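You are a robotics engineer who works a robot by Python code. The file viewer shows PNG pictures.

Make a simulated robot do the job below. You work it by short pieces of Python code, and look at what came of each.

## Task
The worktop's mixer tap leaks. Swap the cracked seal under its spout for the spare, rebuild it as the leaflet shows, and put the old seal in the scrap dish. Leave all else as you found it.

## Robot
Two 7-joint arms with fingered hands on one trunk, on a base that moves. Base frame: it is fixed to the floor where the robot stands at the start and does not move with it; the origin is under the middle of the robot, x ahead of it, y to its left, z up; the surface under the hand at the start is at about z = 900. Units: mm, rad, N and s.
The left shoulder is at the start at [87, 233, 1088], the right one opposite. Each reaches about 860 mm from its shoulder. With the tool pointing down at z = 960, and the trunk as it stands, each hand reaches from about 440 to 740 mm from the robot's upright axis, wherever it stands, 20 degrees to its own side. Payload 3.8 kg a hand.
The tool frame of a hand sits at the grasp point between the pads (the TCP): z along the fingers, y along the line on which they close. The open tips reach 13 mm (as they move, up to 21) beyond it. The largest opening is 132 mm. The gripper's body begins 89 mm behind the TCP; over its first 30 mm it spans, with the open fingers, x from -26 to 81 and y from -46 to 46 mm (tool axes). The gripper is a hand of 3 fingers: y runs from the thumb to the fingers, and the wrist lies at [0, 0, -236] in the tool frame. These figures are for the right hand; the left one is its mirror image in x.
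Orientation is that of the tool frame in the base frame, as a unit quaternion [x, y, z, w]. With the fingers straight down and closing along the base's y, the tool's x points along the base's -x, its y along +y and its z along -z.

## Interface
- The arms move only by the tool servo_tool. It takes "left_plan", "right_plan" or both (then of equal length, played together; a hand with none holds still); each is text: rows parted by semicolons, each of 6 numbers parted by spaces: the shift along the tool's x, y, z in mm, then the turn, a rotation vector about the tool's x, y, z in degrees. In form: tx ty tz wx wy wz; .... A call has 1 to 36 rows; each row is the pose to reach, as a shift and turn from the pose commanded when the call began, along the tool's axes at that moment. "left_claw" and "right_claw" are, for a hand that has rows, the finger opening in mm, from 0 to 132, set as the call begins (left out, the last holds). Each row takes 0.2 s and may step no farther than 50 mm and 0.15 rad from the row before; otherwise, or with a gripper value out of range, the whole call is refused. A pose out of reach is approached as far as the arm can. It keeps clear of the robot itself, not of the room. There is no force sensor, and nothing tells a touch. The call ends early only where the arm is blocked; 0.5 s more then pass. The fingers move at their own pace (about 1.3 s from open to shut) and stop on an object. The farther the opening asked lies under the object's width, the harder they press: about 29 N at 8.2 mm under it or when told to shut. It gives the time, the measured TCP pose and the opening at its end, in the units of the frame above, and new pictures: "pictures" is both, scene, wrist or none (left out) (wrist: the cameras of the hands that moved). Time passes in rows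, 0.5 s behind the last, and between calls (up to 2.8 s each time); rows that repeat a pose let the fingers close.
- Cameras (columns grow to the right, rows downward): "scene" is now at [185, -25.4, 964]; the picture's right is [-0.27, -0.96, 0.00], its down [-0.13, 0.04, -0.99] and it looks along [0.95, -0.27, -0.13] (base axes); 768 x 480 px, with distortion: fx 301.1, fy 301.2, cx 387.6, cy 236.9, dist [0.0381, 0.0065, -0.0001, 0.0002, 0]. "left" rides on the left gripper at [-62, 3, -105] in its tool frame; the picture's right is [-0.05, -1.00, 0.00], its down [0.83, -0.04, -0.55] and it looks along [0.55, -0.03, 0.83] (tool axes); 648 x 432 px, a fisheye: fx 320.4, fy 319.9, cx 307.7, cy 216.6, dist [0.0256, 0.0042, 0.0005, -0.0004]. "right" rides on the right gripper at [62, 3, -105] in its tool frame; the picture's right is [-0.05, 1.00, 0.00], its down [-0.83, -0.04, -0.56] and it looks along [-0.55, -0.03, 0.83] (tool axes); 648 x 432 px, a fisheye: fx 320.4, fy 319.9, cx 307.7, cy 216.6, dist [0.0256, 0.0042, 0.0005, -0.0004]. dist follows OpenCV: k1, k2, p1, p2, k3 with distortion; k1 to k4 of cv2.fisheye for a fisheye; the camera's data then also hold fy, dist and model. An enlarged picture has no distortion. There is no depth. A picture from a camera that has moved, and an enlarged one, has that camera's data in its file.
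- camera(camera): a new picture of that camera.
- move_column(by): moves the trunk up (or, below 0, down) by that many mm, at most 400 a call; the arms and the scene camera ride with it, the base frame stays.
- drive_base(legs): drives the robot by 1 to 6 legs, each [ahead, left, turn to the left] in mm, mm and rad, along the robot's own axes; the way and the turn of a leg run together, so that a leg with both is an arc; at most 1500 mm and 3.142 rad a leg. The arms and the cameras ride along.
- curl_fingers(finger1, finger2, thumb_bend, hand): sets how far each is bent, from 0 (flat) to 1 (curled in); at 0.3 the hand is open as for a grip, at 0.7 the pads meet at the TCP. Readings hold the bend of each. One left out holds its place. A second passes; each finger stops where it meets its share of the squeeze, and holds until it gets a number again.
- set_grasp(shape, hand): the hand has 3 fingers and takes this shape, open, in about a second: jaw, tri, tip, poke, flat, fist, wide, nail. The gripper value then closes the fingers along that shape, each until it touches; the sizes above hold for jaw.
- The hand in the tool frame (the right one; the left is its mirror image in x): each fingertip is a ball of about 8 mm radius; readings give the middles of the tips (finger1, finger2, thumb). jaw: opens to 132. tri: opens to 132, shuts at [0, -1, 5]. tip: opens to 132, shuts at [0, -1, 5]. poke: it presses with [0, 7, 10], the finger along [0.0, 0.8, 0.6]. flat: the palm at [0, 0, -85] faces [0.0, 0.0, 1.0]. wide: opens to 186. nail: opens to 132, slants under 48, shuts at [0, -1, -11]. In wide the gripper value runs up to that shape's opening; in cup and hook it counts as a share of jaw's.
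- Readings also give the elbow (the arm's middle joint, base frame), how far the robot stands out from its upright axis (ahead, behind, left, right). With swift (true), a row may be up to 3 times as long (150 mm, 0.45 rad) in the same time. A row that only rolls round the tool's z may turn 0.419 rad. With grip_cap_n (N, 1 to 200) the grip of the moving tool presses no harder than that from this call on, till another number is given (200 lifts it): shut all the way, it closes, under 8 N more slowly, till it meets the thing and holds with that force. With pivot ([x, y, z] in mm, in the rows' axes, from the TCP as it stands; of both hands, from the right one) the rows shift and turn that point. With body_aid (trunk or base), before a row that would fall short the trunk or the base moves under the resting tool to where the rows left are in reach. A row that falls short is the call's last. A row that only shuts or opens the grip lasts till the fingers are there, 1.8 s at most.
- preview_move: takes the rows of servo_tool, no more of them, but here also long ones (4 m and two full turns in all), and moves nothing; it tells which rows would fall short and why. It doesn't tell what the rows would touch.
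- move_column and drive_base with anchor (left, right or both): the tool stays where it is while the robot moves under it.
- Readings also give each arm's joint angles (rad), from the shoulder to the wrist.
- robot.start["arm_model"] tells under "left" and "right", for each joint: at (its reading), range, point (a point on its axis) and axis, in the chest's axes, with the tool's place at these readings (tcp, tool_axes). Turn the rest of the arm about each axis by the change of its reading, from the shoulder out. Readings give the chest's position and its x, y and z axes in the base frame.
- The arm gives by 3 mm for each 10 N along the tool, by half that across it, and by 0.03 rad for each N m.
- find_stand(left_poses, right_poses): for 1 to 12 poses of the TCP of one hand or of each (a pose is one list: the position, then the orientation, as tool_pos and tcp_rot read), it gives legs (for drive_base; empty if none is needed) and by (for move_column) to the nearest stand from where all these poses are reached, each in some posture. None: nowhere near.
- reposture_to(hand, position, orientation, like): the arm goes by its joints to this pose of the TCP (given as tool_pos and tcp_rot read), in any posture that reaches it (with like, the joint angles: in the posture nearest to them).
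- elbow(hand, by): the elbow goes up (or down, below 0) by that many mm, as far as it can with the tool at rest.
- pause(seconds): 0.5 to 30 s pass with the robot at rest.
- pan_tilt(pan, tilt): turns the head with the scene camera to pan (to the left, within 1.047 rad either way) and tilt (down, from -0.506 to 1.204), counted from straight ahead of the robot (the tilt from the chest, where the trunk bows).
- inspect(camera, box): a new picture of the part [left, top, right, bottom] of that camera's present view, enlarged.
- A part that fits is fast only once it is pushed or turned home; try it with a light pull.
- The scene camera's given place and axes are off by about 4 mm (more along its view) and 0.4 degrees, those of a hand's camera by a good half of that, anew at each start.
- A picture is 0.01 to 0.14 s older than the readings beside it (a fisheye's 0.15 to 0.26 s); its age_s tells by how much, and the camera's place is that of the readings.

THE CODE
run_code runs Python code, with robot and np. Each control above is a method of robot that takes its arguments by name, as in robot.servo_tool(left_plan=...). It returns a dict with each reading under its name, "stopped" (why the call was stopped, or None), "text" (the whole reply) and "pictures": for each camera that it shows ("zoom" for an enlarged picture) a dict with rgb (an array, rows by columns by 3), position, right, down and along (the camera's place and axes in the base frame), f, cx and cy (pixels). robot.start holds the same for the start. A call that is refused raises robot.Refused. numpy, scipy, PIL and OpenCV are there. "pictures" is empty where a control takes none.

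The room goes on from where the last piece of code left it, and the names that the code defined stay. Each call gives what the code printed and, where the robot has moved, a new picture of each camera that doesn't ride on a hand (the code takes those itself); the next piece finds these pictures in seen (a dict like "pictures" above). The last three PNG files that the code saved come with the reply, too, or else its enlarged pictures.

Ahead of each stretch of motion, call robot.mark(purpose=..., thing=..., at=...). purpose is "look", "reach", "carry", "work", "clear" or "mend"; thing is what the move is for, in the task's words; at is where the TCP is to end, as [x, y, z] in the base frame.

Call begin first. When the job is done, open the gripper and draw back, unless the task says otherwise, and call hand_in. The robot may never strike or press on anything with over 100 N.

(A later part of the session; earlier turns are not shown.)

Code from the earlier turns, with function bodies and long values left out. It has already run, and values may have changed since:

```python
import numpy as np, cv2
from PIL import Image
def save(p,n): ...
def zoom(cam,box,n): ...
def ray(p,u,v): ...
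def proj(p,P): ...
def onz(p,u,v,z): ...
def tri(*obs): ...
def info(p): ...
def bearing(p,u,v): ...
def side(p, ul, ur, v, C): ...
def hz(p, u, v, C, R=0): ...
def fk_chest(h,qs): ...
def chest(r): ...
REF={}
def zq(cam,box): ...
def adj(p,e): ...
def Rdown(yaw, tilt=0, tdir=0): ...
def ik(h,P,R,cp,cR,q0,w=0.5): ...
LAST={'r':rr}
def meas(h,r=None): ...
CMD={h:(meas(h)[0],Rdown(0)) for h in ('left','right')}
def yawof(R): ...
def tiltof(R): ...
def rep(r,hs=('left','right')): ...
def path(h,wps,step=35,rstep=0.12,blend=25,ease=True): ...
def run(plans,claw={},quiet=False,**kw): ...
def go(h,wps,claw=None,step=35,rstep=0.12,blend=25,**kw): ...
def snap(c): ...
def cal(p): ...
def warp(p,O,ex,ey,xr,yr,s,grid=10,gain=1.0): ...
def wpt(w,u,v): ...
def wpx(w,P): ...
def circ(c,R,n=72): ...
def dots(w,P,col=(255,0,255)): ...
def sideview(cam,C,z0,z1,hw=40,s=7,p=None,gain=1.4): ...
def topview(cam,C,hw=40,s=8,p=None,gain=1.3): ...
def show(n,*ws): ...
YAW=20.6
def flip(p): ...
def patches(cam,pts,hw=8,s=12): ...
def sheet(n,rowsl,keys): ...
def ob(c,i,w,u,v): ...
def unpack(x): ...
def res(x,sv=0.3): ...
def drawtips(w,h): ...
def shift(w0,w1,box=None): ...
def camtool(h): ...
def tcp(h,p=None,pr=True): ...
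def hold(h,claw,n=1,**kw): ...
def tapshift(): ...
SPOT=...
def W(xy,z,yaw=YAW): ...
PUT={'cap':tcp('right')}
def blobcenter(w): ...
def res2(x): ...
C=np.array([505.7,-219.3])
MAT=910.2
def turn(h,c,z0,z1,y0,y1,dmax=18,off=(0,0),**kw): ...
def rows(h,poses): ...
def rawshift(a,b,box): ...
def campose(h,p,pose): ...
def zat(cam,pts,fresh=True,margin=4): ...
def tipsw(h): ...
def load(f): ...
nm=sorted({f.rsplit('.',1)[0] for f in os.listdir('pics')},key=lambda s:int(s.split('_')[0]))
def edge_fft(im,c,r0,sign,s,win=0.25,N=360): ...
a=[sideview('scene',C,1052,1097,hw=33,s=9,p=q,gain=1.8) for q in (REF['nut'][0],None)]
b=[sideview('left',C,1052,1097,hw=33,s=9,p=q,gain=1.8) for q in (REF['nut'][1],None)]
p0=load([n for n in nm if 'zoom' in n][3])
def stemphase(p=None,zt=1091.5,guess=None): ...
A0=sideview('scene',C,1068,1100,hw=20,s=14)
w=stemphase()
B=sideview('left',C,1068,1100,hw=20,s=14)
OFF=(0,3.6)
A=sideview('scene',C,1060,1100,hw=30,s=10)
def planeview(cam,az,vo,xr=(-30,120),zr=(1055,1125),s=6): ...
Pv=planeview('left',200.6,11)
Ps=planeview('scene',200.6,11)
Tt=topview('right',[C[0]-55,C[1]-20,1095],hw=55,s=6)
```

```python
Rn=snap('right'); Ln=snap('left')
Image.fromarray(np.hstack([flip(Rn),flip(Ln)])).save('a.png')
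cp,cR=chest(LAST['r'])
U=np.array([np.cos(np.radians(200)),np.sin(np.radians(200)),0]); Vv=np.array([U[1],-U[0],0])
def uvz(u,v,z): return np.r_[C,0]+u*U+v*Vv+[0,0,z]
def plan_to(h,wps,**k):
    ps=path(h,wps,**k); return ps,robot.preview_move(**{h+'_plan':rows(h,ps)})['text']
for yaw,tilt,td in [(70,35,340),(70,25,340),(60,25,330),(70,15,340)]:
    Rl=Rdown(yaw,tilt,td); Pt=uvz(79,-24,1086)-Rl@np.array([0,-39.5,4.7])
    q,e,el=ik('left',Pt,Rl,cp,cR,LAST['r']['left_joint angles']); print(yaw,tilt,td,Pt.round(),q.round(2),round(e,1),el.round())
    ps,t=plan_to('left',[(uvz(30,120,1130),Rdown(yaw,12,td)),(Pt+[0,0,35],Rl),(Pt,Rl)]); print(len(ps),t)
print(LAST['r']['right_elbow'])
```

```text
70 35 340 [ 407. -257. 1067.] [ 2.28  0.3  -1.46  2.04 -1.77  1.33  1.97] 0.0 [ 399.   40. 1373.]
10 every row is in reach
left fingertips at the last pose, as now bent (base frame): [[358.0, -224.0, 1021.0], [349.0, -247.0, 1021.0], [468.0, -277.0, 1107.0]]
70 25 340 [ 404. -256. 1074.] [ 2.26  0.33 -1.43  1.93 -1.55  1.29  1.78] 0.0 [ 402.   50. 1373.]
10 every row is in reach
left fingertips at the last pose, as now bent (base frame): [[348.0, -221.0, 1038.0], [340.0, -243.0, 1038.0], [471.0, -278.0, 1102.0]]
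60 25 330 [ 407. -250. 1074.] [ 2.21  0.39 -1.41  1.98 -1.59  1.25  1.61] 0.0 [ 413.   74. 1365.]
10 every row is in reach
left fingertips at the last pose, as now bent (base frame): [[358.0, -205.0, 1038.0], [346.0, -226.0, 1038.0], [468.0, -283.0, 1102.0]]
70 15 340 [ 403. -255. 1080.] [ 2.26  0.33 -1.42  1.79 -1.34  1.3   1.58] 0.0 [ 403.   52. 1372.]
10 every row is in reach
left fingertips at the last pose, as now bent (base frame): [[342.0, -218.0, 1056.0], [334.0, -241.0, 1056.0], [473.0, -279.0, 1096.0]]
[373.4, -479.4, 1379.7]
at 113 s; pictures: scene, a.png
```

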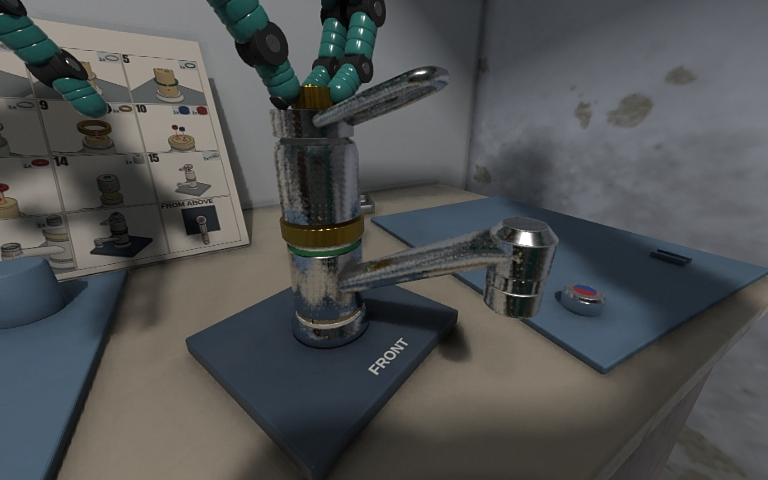

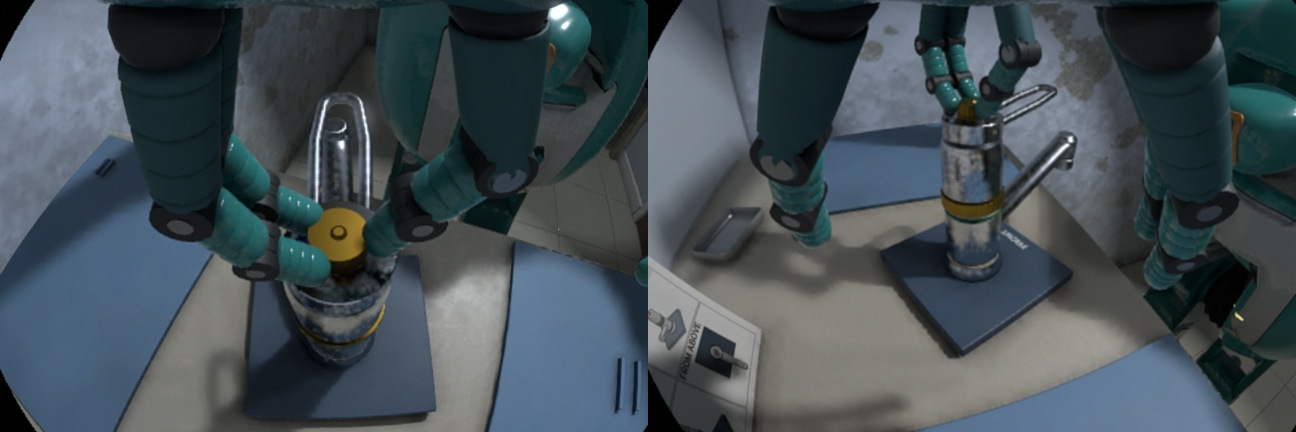

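```python
Rl=Rdown(65,25,335); Pt=uvz(79,-25,1086)-Rl@np.array([0,-39.5,4.7]); PT_HOOK=(Pt,Rl)
ps,t=plan_to('left',[(uvz(10,135,1110),Rdown(66,12,300)),(uvz(90,85,1115),Rl),(Pt+[0,0,36],Rl),(Pt+[0,0,19],Rl)],step=30); print(t)
robot.mark(purpose='reach',thing='lever',at=Pt.tolist())
run({'left':ps},{'left':60})
print(tipsw('left'))
Ln=snap('left'); Rn=snap('right'); Image.fromarray(np.hstack([flip(Rn),flip(Ln)])).save('a.png')
Tt=topview('left',uvz(70,-5,1086),hw=50,s=6); drawtips(Tt,'left'); T2=topview('right',uvz(70,-5,1086),hw=50,s=6); drawtips(T2,'left'); show('b.png',Tt,T2)
```

```text
every row is in reach
left fingertips at the last pose, as now bent (base frame): [[353.0, -214.0, 1057.0], [343.0, -235.0, 1057.0], [470.0, -282.0, 1121.0]]
t=115.9 stopped=None chest=[93.8, -100.5, 1184.3]
 left p=[406.8, -252.1, 1093.3] d=[1.0, 1.7, 0.7] yaw=65.1 lean=[0.384, -0.174] open=59.8 tips=[[-12.2, 37.4, 4.3], [12.2, 38.1, 6.1], [0.3, -39.1, 4.3]] q=[2.17, 0.36, -1.3, 1.94, -1.59, 1.4, 1.66]
[array([ 381.8523, -229.2291, 1072.8632]), array([ 371.6549, -251.3964, 1070.936 ]), array([ 439.4062, -269.8591, 1105.1935])]
at 116 s; pictures: scene, a.png, b.png
```

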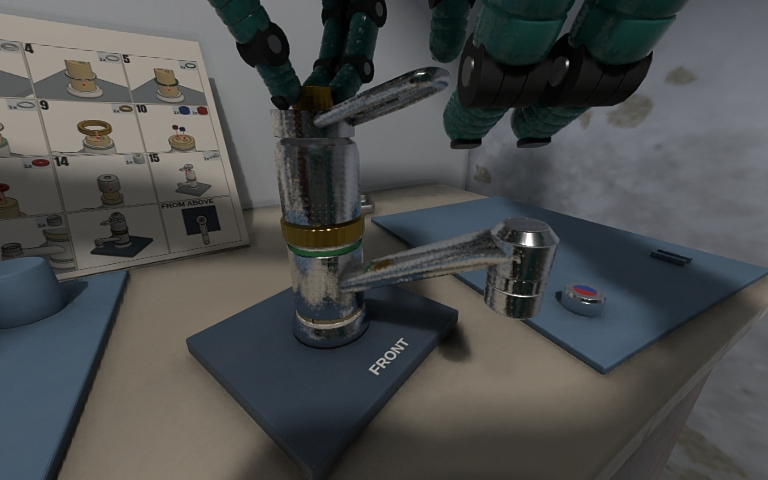

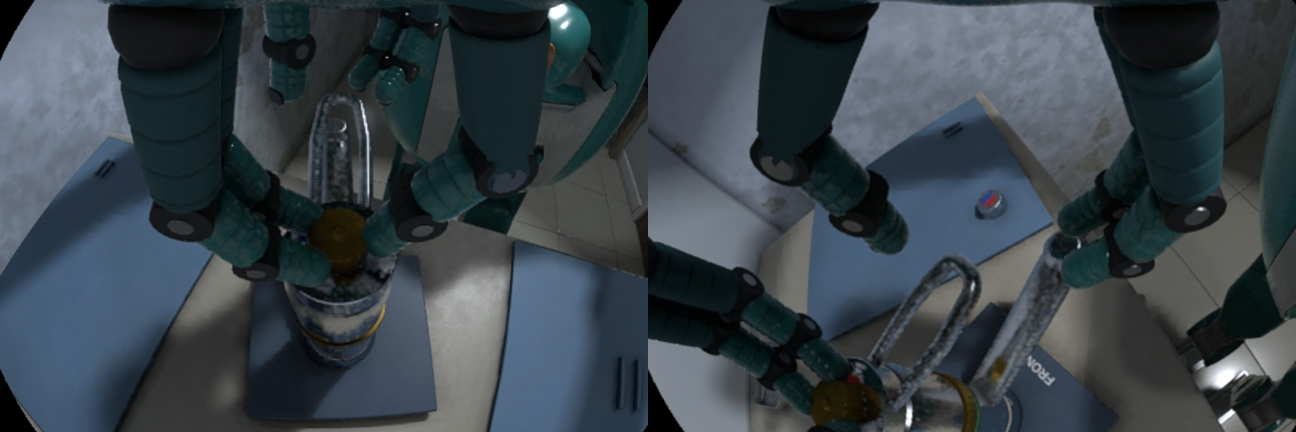

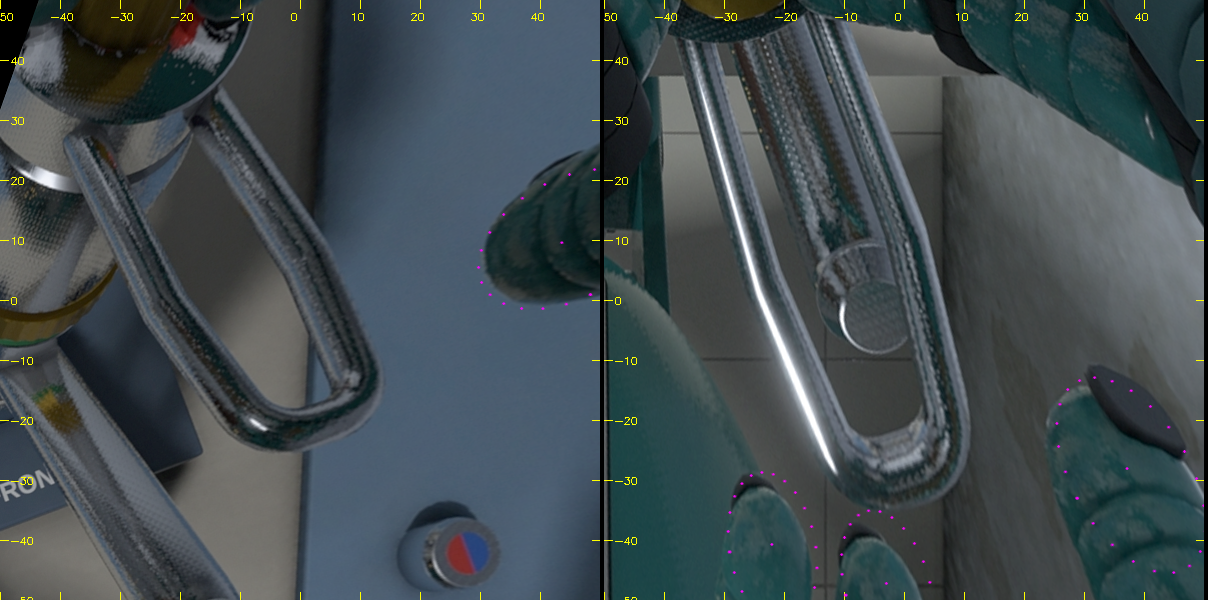

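```python
Pt=Pt+4.0*Vv
robot.mark(purpose='reach',thing='lever',at=Pt.tolist())
go('left',[(Pt,Rl)],step=10)
robot.mark(purpose='work',thing='lever nut',at=[*C,1090.6])
run({'right':turn('right',C,1090.6,1090.6,-158,-128,off=OFF,dmax=5)}); stemphase()
A=sideview('scene',C,1060,1100,hw=30,s=10); show('a.png',A)
Tt=topview('left',uvz(50,-5,1086),hw=62,s=5); drawtips(Tt,'left'); show('b.png',Tt)
```

```text
t=117.1 stopped=None chest=[93.7, -100.5, 1184.3]
 left p=[406.6, -248.2, 1073.7] d=[2.2, 1.9, 0.1] yaw=65.2 lean=[0.384, -0.176] open=59.8 tips=[[-12.2, 37.4, 4.3], [12.2, 38.1, 6.1], [0.3, -39.1, 4.3]] q=[2.14, 0.35, -1.33, 1.97, -1.63, 1.39, 1.7]
t=118.7 stopped=None chest=[92.4, -100.5, 1183.8]
 right p=[502.9, -219.1, 1090.9] d=[0.0, -2.0, 0.3] yaw=-128.2 lean=[0.0, 0.0] open=15.4 tips=[[11.8, 14.2, 5.3], [-11.6, 13.9, 5.0], [-0.3, -16.2, 2.8]] q=[2.13, 1.05, -1.65, 1.92, 2.06, -1.39, 1.87]
  stem: match 0.51 amp 0.0173 phase 3.3 at [-1.6  0.7]
at 119 s; pictures: scene, a.png, b.png
```

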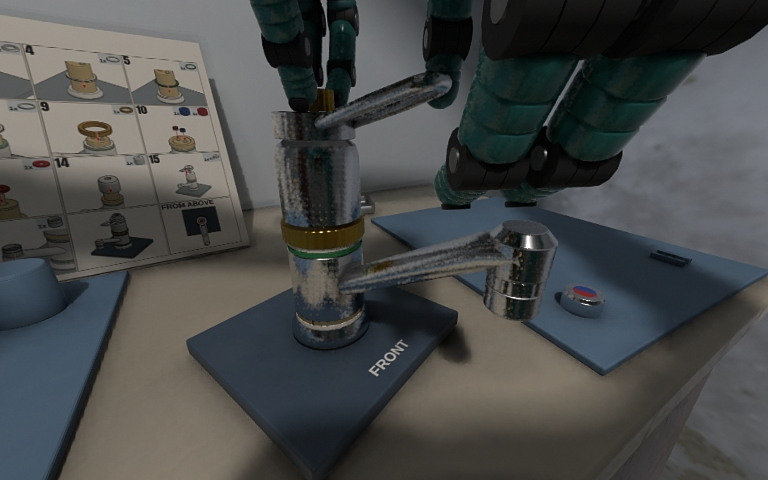

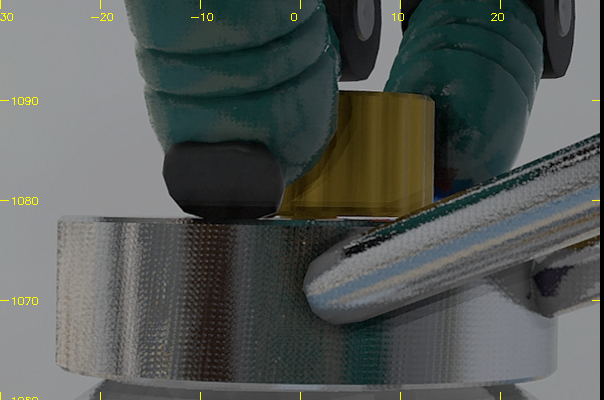

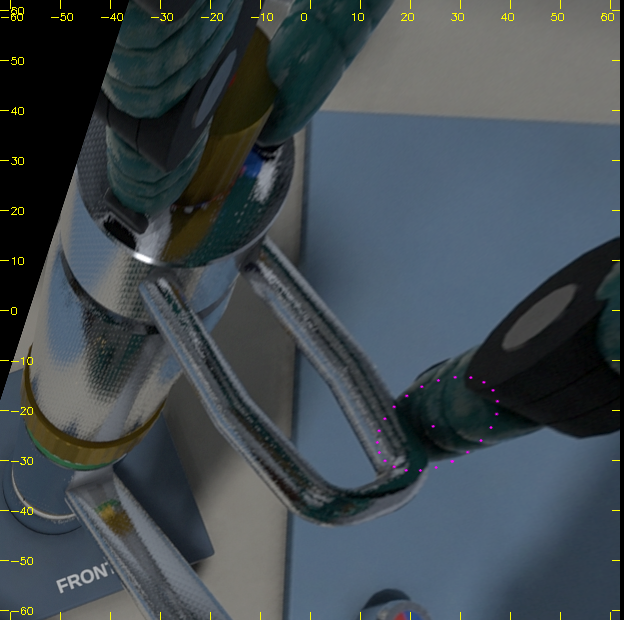

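```python
ps=turn('right',C,1090.6,1091.3,-128,-20,off=(0,2.5),dmax=9)
print(robot.preview_move(right_plan=rows('right',turn('right',C,1090.6,1091,-128,138,off=OFF,dmax=12)))['text'])
run({'right':ps}); w=stemphase()
A=sideview('scene',C,1068,1100,hw=20,s=14,gain=1.9); show('a.png',A,w)
Tt=topview('left',uvz(50,-5,1086),hw=62,s=5); show('b.png',Tt)
```

```text
every row is in reach
right fingertips at the last pose, as now bent (base frame): [[508.0, -235.0, 1086.0], [490.0, -219.0, 1086.0], [519.0, -205.0, 1088.0]]
t=121.7 stopped=None chest=[92.4, -100.3, 1183.8]
 right p=[504.6, -221.7, 1092.3] d=[-0.2, -0.1, 1.0] yaw=-20.0 lean=[0.003, 0.004] open=15.4 tips=[[11.8, 14.2, 5.3], [-11.0, 14.8, 4.8], [-0.3, -16.2, 2.8]] q=[1.94, 1.05, -1.41, 1.91, 1.96, -1.53, 0.04]
  stem: match 0.50 amp 0.0101 phase 1.1 at [ 0.6 -0.6]
at 122 s; pictures: scene, a.png, b.png
```

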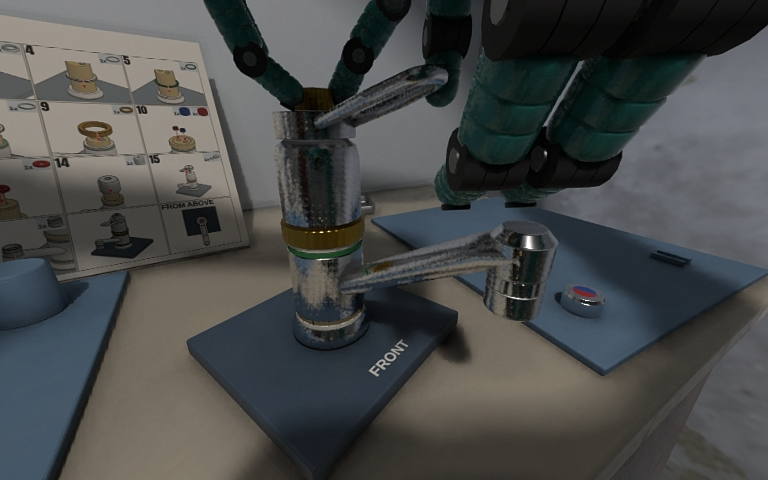

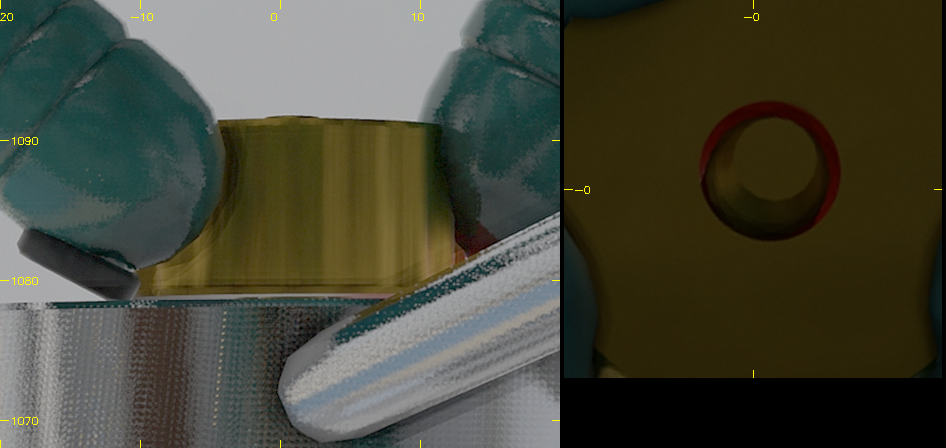

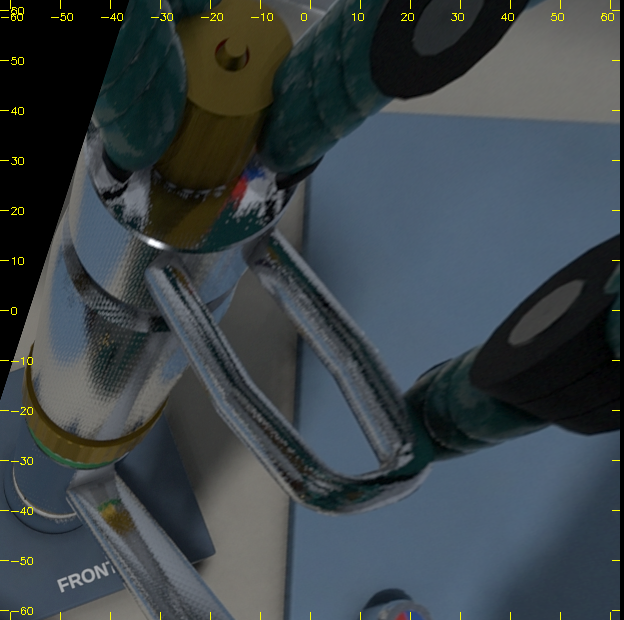

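```python
robot.mark(purpose='work',thing='lever nut',at=[*C,1096])
ps=turn('right',C,1091.3,1092.6,-20,138,off=(0,2.5),dmax=12); ps+=[(ps[-1][0]+[0,0,1.5],ps[-1][1]),(ps[-1][0]+[0,0,3],ps[-1][1])]
run({'right':ps}); w=stemphase(zt=1092)
A=sideview('scene',C,1068,1104,hw=24,s=12,gain=1.9); show('a.png',A,w)
```

```text
t=125.3 stopped=None chest=[95.2, -101.7, 1183.1]
 right p=[508.6, -218.2, 1094.0] d=[1.2, -0.8, -1.6] yaw=137.8 lean=[-0.004, -0.0] open=15.3 tips=[[11.8, 14.2, 5.3], [-11.0, 14.8, 4.8], [-0.3, -16.2, 2.8]] q=[1.76, 0.99, -1.14, 1.89, 1.87, -1.71, -2.66]
  stem: match 0.30 amp 0.0046 phase 16.5 at [-2.  2.]
at 125 s; pictures: scene, a.png
```

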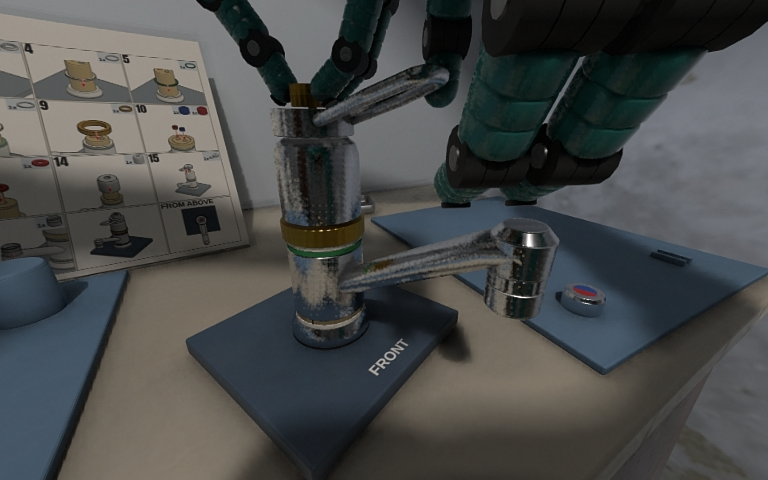

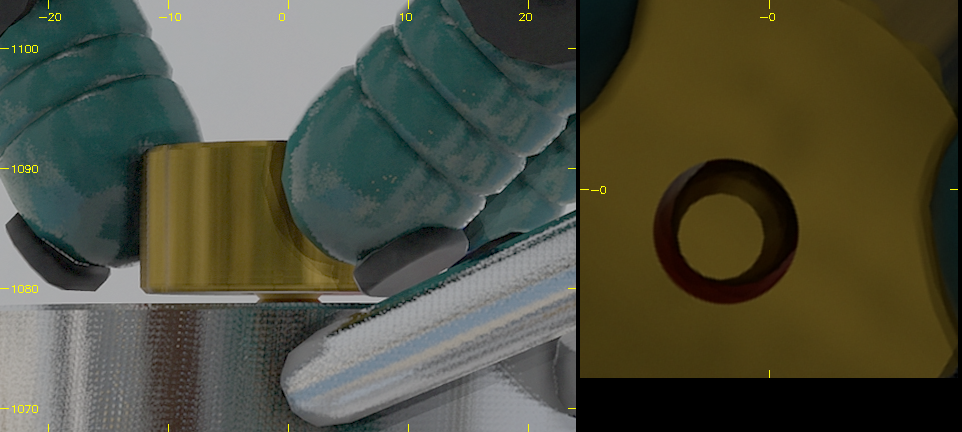

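```python
def PO(c,z,yaw,off): R=Rdown(yaw); return (np.r_[np.array(c)[:2],z]-R@np.r_[off,0],R)
OFFN=(0,2.3)
def regrip_nut(z,y0,y1):
    ps=[PO(C,z+0.5,y0,OFFN)]*2+turn('right',C,z+1,z+3,y0,y1,off=(0,1.0),dmax=23)
    run({'right':ps},{'right':32},quiet=True)
    run({'right':[PO(C,z+1,y1,OFFN),PO(C,z,y1,OFFN)]+[PO(C,z,y1,OFFN)]*2},{'right':8})
robot.mark(purpose='work',thing='lever nut',at=[*C,1096])
regrip_nut(1091.5,138,-170)
A0=sideview('scene',C,1068,1104,hw=24,s=12,gain=1.9)
ps=turn('right',C,1091.5,1093,-170,138,off=OFFN,dmax=14); ps+=[PO(C,1094.5,138,OFFN),PO(C,1096.5,138,OFFN)]
run({'right':ps}); w=stemphase(zt=1093)
A=sideview('scene',C,1068,1104,hw=24,s=12,gain=1.9); show('a.png',A0,A); show('b.png',w)
```

```text
t=130.1 stopped=None chest=[91.1, -100.8, 1184.1]
 right p=[504.8, -216.0, 1092.5] d=[-0.5, 1.0, 1.0] yaw=-169.8 lean=[0.0, -0.002] open=20.0 tips=[[12.7, 15.1, 3.9], [-11.7, 16.9, 3.8], [0.0, -15.7, 2.4]] q=[2.21, 1.03, -1.77, 1.9, 2.11, -1.33, 2.56]
t=135.6 stopped=None chest=[92.7, -101.7, 1182.9]
 right p=[506.1, -217.6, 1099.0] d=[-1.1, -0.0, 2.5] yaw=138.2 lean=[0.009, 0.001] open=17.1 tips=[[11.5, 14.1, 5.2], [-11.7, 12.1, 3.0], [0.0, -10.5, 0.1]] q=[1.76, 0.99, -1.13, 1.9, 1.86, -1.71, -2.66]
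  stem: match 0.18 amp 0.0076 phase 8.8 at [ 1.9 -0.1]
at 136 s; pictures: scene, a.png, b.png
```

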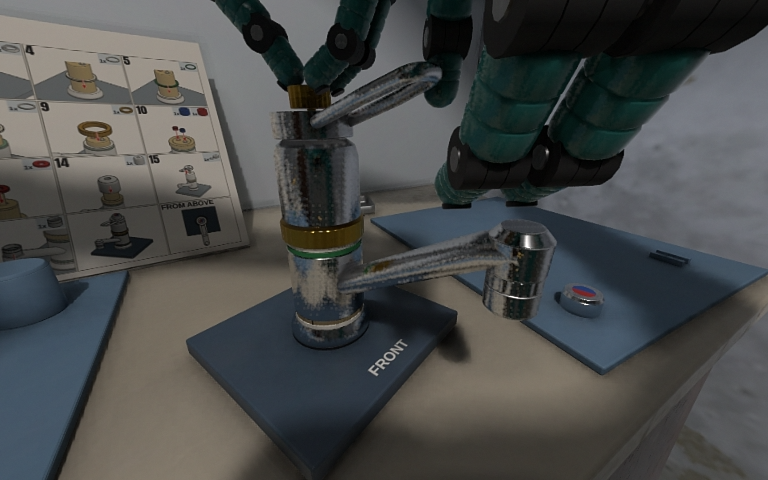

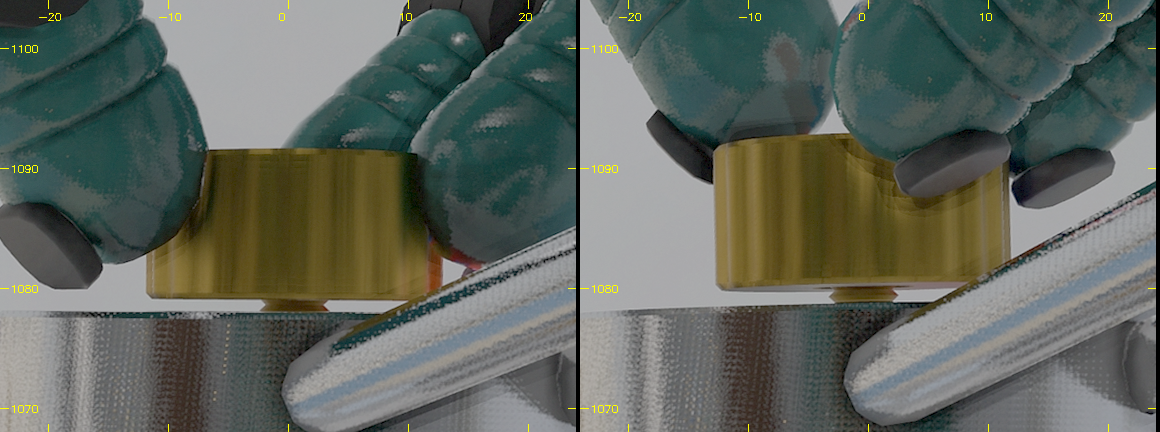

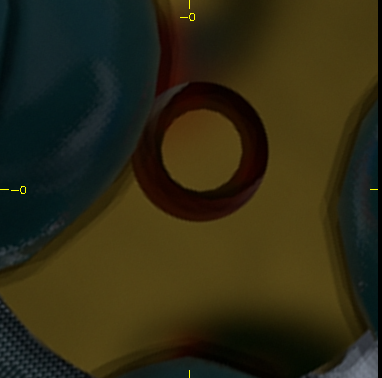

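```python
robot.mark(purpose='mend',thing='lever nut',at=[*C,1091])
ps=[PO(C,1099,138,OFFN)]*2+turn('right',C,1099,1095,138,-170,off=(0,1.0),dmax=23)
run({'right':ps},{'right':30},quiet=True)
A0=sideview('scene',C,1068,1104,hw=24,s=12,gain=1.9)
run({'right':[PO(C,1093,-170,OFFN),PO(C,1091.3,-170,OFFN),PO(C,1090.7,-170,OFFN)]},{'right':23},quiet=True)
robot.mark(purpose='work',thing='lever nut',at=[*C,1091])
run({'right':[PO(C,1090.7,-170,OFFN)]*2},{'right':8})
A1_=sideview('scene',C,1068,1104,hw=24,s=12,gain=1.9); show('a.png',A0,A1_)
run({'right':turn('right',C,1090.7,1091,-170,-20,off=OFFN,dmax=14)}); w=stemphase(zt=1093)
A=sideview('scene',C,1068,1104,hw=24,s=12,gain=1.9); show('b.png',A,w)
```

```text
t=141.8 stopped=None chest=[92.6, -101.6, 1183.2]
 right p=[504.2, -217.4, 1091.1] d=[-1.1, -0.4, 0.4] yaw=-170.1 lean=[-0.002, -0.0] open=16.1 tips=[[12.4, 15.0, 4.7], [-11.3, 15.7, 5.0], [0.0, -16.5, 3.8]] q=[2.22, 1.03, -1.78, 1.9, 2.11, -1.32, 2.56]
t=144.6 stopped=None chest=[92.2, -101.5, 1183.3]
 right p=[504.2, -221.3, 1091.3] d=[-0.7, 0.2, 0.3] yaw=-20.0 lean=[0.002, 0.002] open=15.6 tips=[[12.4, 15.0, 4.7], [-11.9, 15.4, 5.1], [-0.9, -16.1, 4.2]] q=[1.94, 1.05, -1.41, 1.91, 1.96, -1.53, 0.04]
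  stem: match 0.29 amp 0.0151 phase 9.8 at [ 0.8 -0.1]
at 145 s; pictures: scene, a.png, b.png
```

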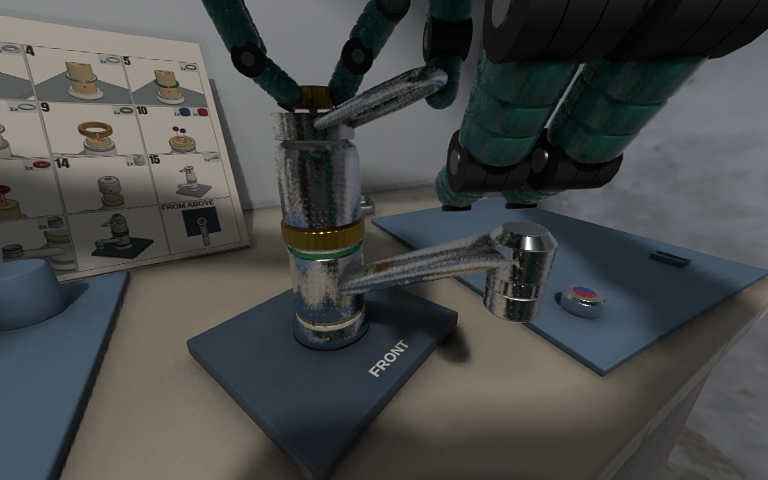

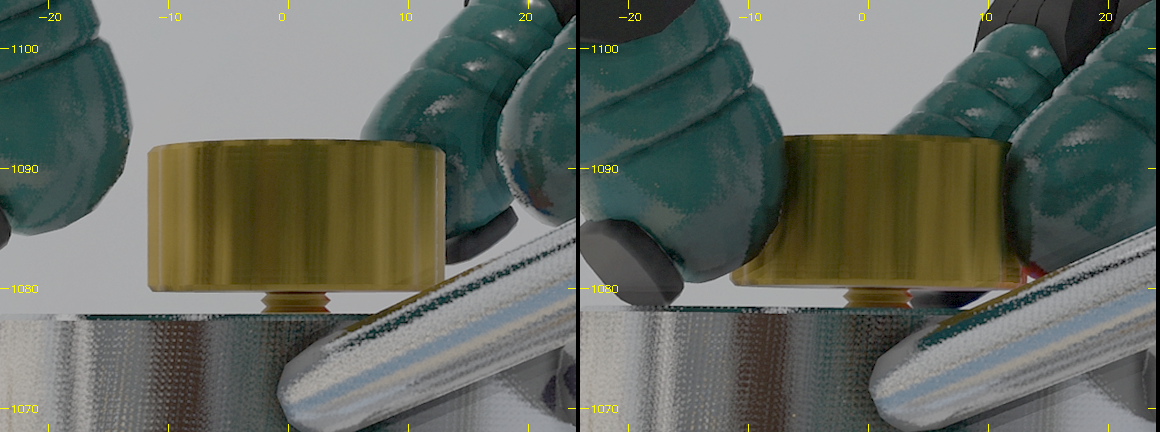

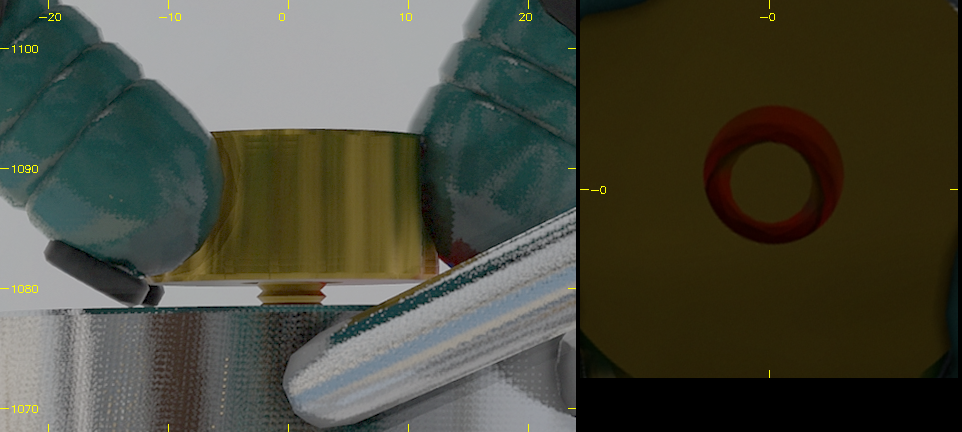

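```python
robot.mark(purpose='work',thing='lever nut',at=[*C,1095.5])
ps=turn('right',C,1091,1091.6,-20,138,off=OFFN,dmax=14); ps+=[PO(C,1093.5,138,OFFN),PO(C,1095.5,138,OFFN)]
run({'right':ps}); w=stemphase(zt=1094)
A=sideview('scene',C,1068,1104,hw=24,s=12,gain=1.9); show('b.png',A,w)
```

```text
t=148.0 stopped=None chest=[93.8, -100.8, 1183.1]
 right p=[507.2, -218.0, 1093.4] d=[-0.0, -0.4, -2.1] yaw=137.9 lean=[0.002, -0.001] open=15.0 tips=[[12.4, 15.0, 4.7], [-12.3, 15.9, 5.4], [0.4, -15.2, 3.4]] q=[1.76, 0.99, -1.15, 1.89, 1.86, -1.71, -2.66]
  stem: match 0.29 amp 0.0062 phase 9.3 at [-2.4  1.6]
at 148 s; pictures: scene, b.png
```

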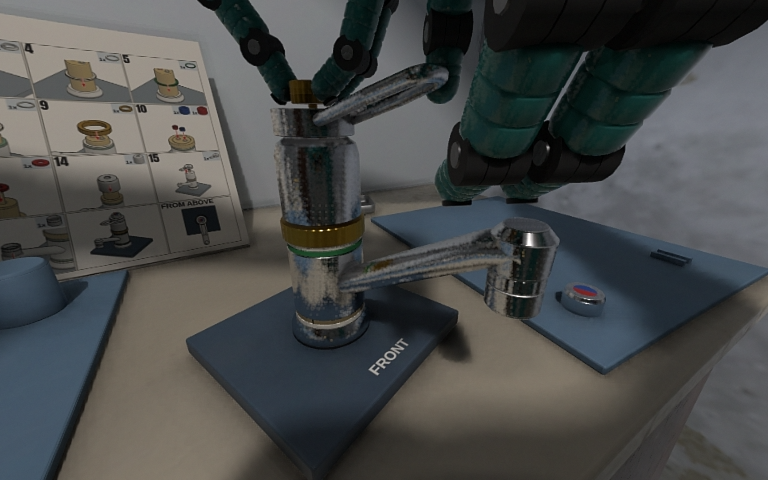

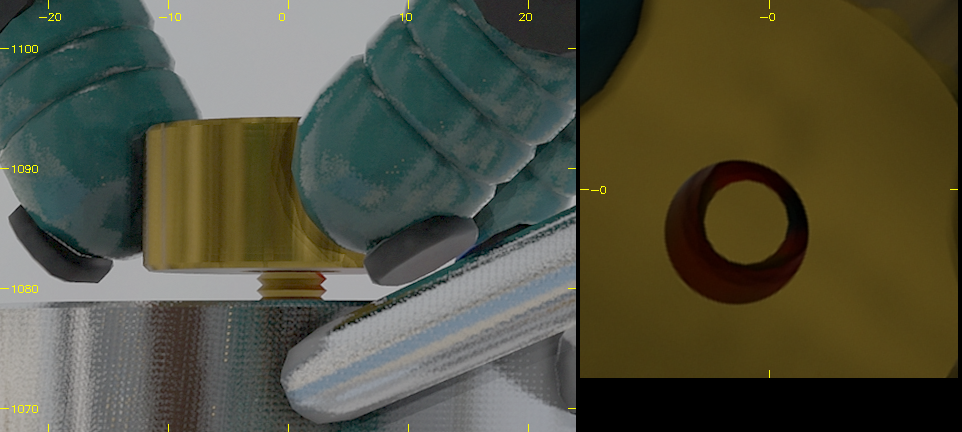

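```python
def nut_stroke(z,y0=138,y1=-175,y2=140,lift=4.5):
    ps=[PO(C,z+1,y0,OFFN)]*2+turn('right',C,z+2,z+2.5,y0,y1,off=(0,1.0),dmax=23)
    run({'right':ps},{'right':30},quiet=True)
    run({'right':[PO(C,z,y1,OFFN)]*4},{'right':8},quiet=True)
    ps=turn('right',C,z,z+0.7,y1,y2,off=OFFN,dmax=19); ps+=[PO(C,z+0.7+lift/2,y2,OFFN),PO(C,z+0.7+lift,y2,OFFN)]
    run({'right':ps})
robot.mark(purpose='work',thing='lever nut',at=[*C,1096])
nut_stroke(1090.7)
A=sideview('scene',C,1068,1104,hw=24,s=12,gain=1.9); show('b.png',A)
```

```text
t=157.7 stopped=None chest=[94.0, -101.7, 1183.6]
 right p=[508.1, -218.5, 1092.7] d=[0.9, -1.0, -3.2] yaw=140.0 lean=[-0.004, -0.005] open=15.4 tips=[[12.0, 11.1, 4.5], [-12.2, 17.1, 5.2], [0.1, -14.6, 2.3]] q=[1.76, 0.99, -1.15, 1.89, 1.87, -1.71, -2.7]
at 158 s; pictures: scene, b.png
```

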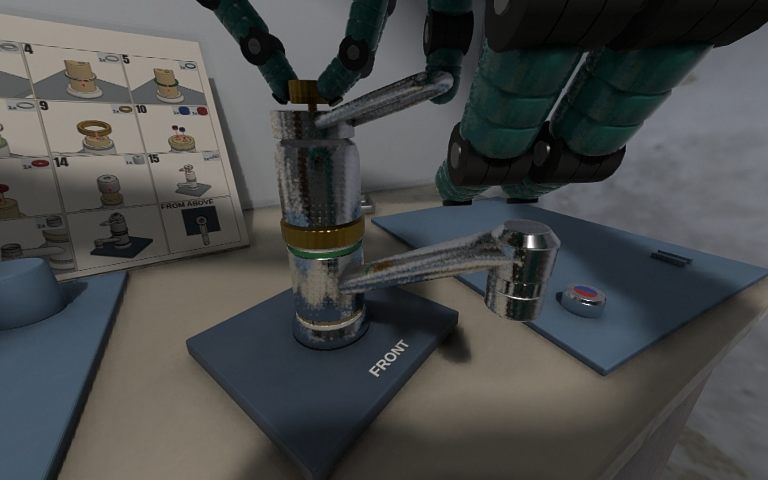

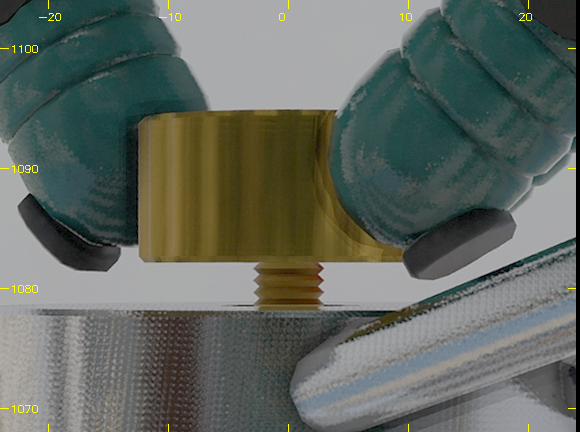

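```python
def nut_stroke(z,y0=140,y1=-175,y2=140,lift=3.5):
    ps=[PO(C,z+1,y0,OFFN)]*2+turn('right',C,z+1.5,z+1,y0,y1,off=(0,1.0),dmax=23)
    run({'right':ps},{'right':30},quiet=True)
    r=run({'right':[PO(C,z,y1,OFFN)]*4},{'right':8},quiet=True); print(r['right_fingertips'])
    ps=turn('right',C,z,z+0.9,y1,y2,off=OFFN,dmax=16); ps+=[PO(C,z+0.9+lift/2,y2,OFFN),PO(C,z+0.9+lift,y2,OFFN)]
    run({'right':ps})
robot.mark(purpose='work',thing='lever nut',at=[*C,1096.4])
nut_stroke(1092)
A=sideview('scene',C,1068,1104,hw=24,s=12,gain=1.9); show('b.png',A)
```

```text
[[11.0, 14.1, 5.3], [-11.6, 15.8, 4.9], [-0.5, -15.6, 2.9]]
t=167.6 stopped=None chest=[93.6, -101.1, 1184.0]
 right p=[507.3, -218.2, 1098.0] d=[0.1, -0.7, 1.6] yaw=140.0 lean=[0.003, 0.001] open=16.7 tips=[[11.0, 14.1, 5.3], [-11.6, 15.8, 4.9], [0.2, -14.6, 3.0]] q=[1.76, 0.99, -1.14, 1.89, 1.86, -1.71, -2.7]
at 168 s; pictures: scene, b.png
```

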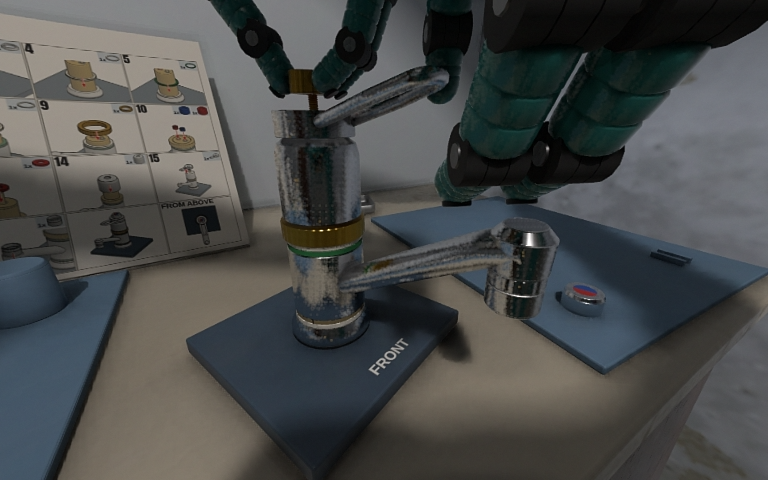

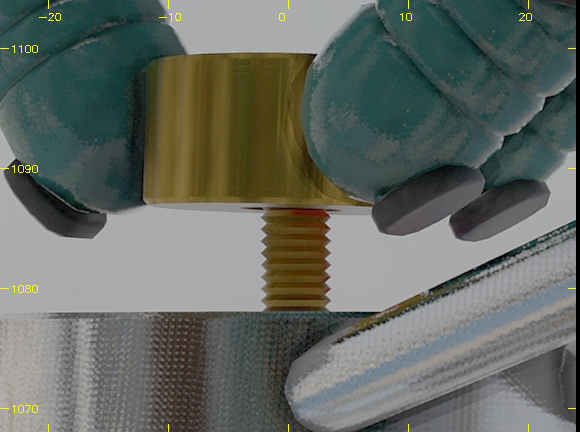

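```python
OBS_L=(np.array([544.5,-72.,1081.]),Rdown(68,20,248))
s=SPOT['nut']
robot.mark(purpose='carry',thing='lever nut',at=[*s,923])
pl=path('left',[(Pt+[0,0,36],Rl),(uvz(90,85,1120),Rl),(uvz(10,135,1110),Rdown(66,12,300)),OBS_L],step=32)
ps=[PO(C,1101,140,OFFN),PO(C,1109,140,OFFN)]
CM=CMD['right']; CMD['right']=ps[-1]; ps+=path('right',[PO(C,1128,140,OFFN),W((500,-350),1120,120),W(s,990,80),W(s,926,80)],step=42,rstep=0.14,blend=30); CMD['right']=CM
print(robot.preview_move(right_plan=rows('right',ps))['text'])
run({'right':ps,'left':pl})
A=sideview('scene',s,895,950,hw=45,s=7); drawtips(A,'right'); dots(A,circ([*s,MAT],12.4)); T=topview('right',[*s,928],hw=45,s=7); show('a.png',A,T)
N1=sideview('scene',C,1050,1100,hw=35,s=8); N2=sideview('left',C,1050,1100,hw=35,s=8); show('b.png',N1,N2)
```

```text
every row is in reach
right fingertips at the last pose, as now bent (base frame): [[398.0, -529.0, 921.0], [401.0, -506.0, 921.0], [430.0, -523.0, 923.0]]
t=170.8 stopped=None chest=[92.0, -100.8, 1183.4]
 right p=[415.4, -520.6, 924.3] d=[0.4, -0.6, -1.7] yaw=80.0 lean=[-0.003, 0.0] open=16.9 tips=[[12.0, 14.9, 4.1], [-11.9, 15.1, 4.5], [0.2, -14.6, 3.0]] q=[1.15, 1.87, -1.31, 2.19, 1.66, -1.17, -2.37]
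 left p=[544.7, -70.7, 1080.8] d=[0.2, 1.3, -0.2] yaw=67.9 lean=[-0.13, -0.318] open=60.6 tips=[[-12.2, 37.4, 4.3], [12.2, 38.1, 6.1], [0.3, -38.5, 4.2]] q=[1.7, 0.86, -1.17, 1.62, -1.15, 1.47, 0.77]
at 171 s; pictures: scene, a.png, b.png
```

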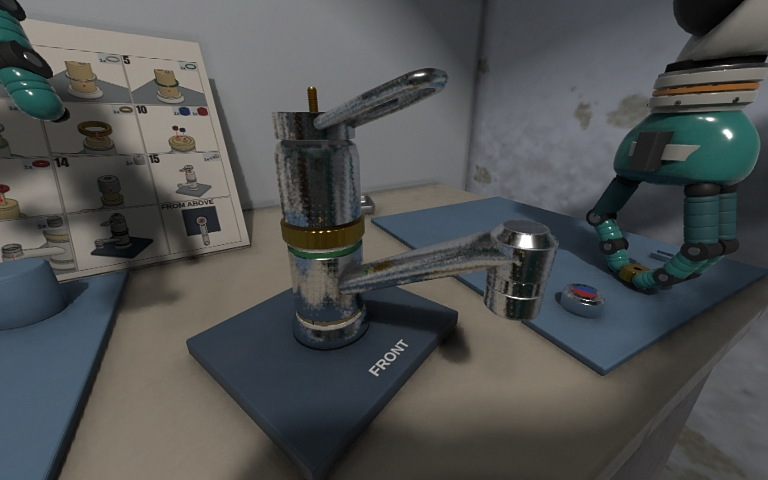

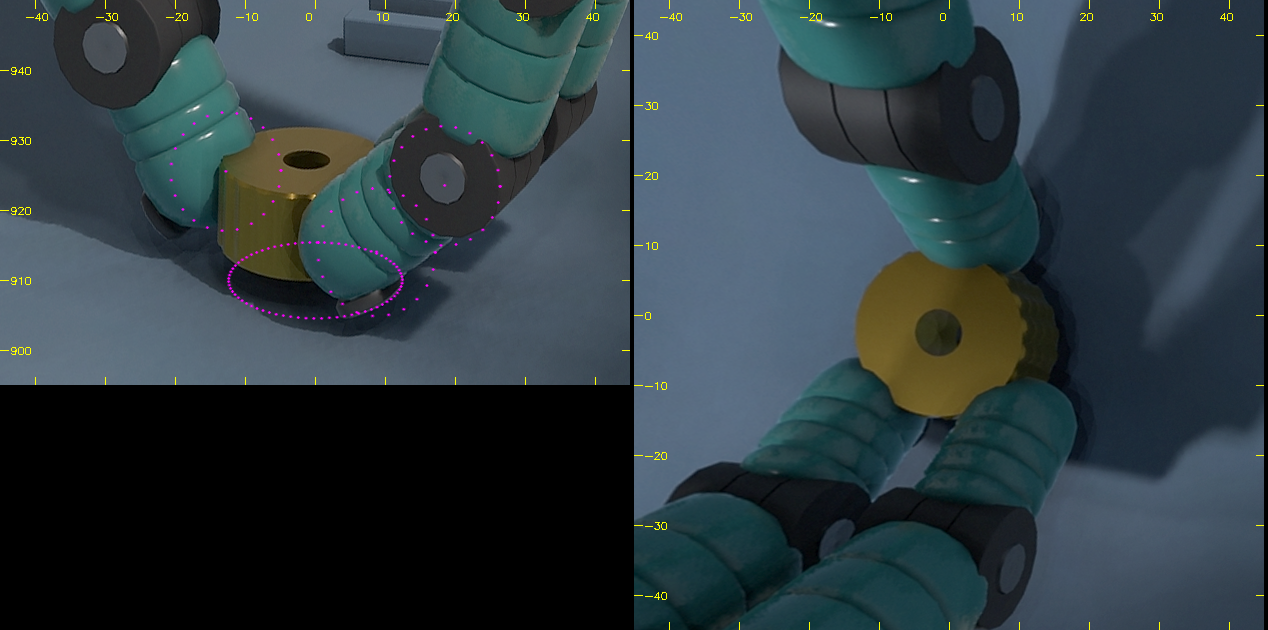

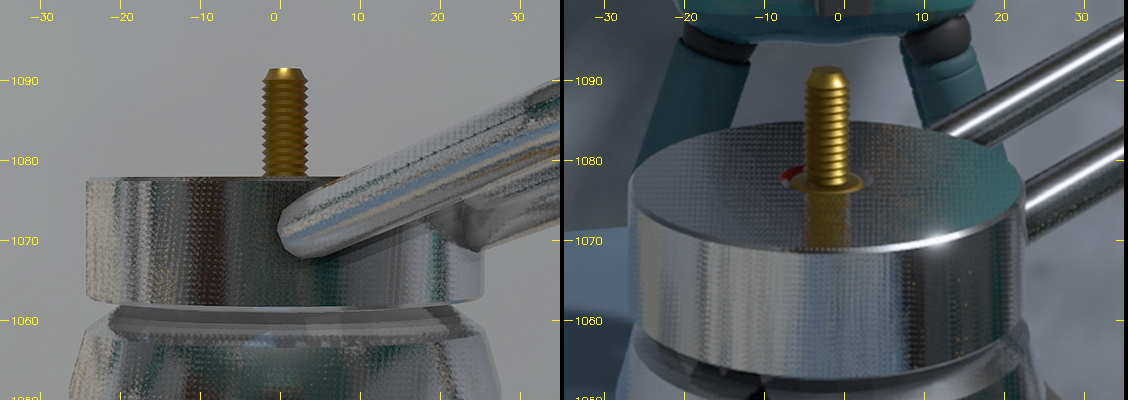

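```python
REF['stem']=[N1['src'],N2['src']]
go('right',[W(s,922.5,80)],step=4,quiet=True)
robot.mark(purpose='clear',thing='lever nut',at=[*s,922.5])
hold('right',36,n=3,quiet=True); REF['nut_mat']=topview('right',[*s,MAT+12.5],hw=30,s=8); PUT['nut']=CMD['right']
OFFL=(0,1.5)
robot.mark(purpose='reach',thing='lever',at=[*C,1072])
go('right',[W(s,985,80),W((480,-380),1110,50),PO(C+[0,-25],1135,YAW,OFFL),PO(C,1115,YAW,OFFL),PO(C,1072,YAW,OFFL)],claw=60,step=42,rstep=0.14,blend=25)
A0=sideview('scene',C,1045,1105,hw=42,s=7); T0=topview('right',[*C,1078],hw=42,s=5); dots(T0,circ([*C,1078],24.9)); show('a.png',A0,T0,REF['nut_mat'])
```

```text
t=176.3 stopped=None chest=[91.6, -100.6, 1183.7]
 right p=[505.6, -220.6, 1073.6] d=[-0.6, 0.1, 1.6] yaw=20.5 lean=[0.0, -0.002] open=60.4 tips=[[11.8, 38.0, 4.6], [-12.1, 37.5, 5.9], [-0.3, -39.7, 4.0]] q=[1.78, 1.01, -1.25, 1.92, 1.86, -1.62, -0.62]
at 176 s; pictures: scene, a.png
```

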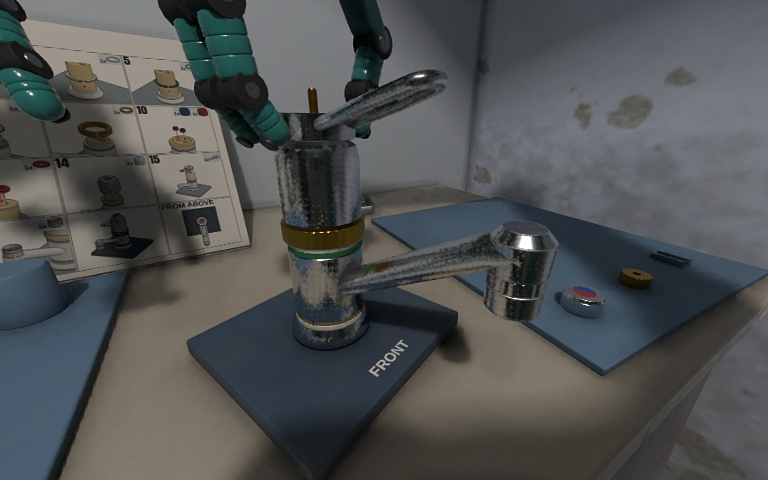

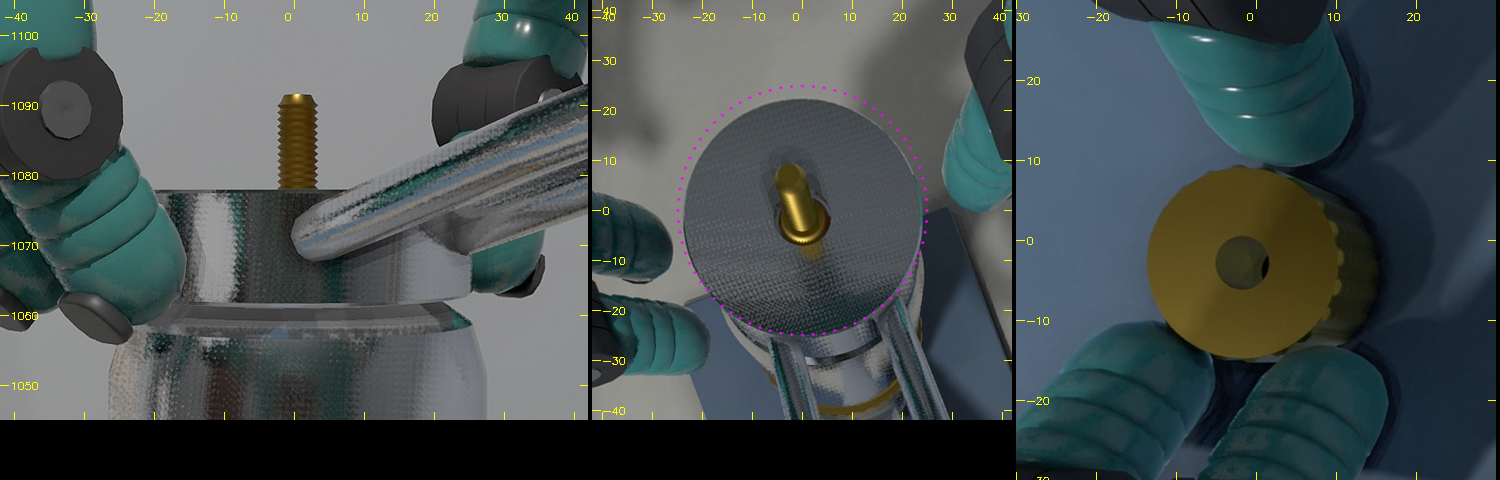

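```python
robot.mark(purpose='work',thing='lever',at=[*C,1082])
run({'right':[PO(C,1072,YAW,OFFL)]*3},{'right':34})
go('right',[PO(C,1080,YAW,OFFL)],step=3)
A=sideview('scene',C,1045,1115,hw=42,s=7); B=sideview('left',C,1045,1115,hw=42,s=7); show('a.png',A,B)
```

```text
t=177.4 stopped=None chest=[91.7, -100.7, 1183.7]
 right p=[505.5, -220.8, 1073.5] d=[-0.7, -0.1, 1.5] yaw=20.6 lean=[-0.002, -0.002] open=42.1 tips=[[12.2, 29.3, 4.9], [-11.6, 28.5, 5.4], [0.5, -29.4, 3.1]] q=[1.78, 1.01, -1.25, 1.92, 1.86, -1.61, -0.62]
t=178.6 stopped=None chest=[91.9, -100.8, 1183.7]
 right p=[507.5, -221.8, 1080.9] d=[1.3, -1.1, 0.9] yaw=20.6 lean=[0.0, 0.0] open=41.9 tips=[[12.2, 29.3, 4.9], [-11.6, 28.5, 5.4], [0.0, -27.5, 2.7]] q=[1.79, 1.02, -1.24, 1.92, 1.87, -1.63, -0.63]
at 179 s; pictures: scene, a.png
```

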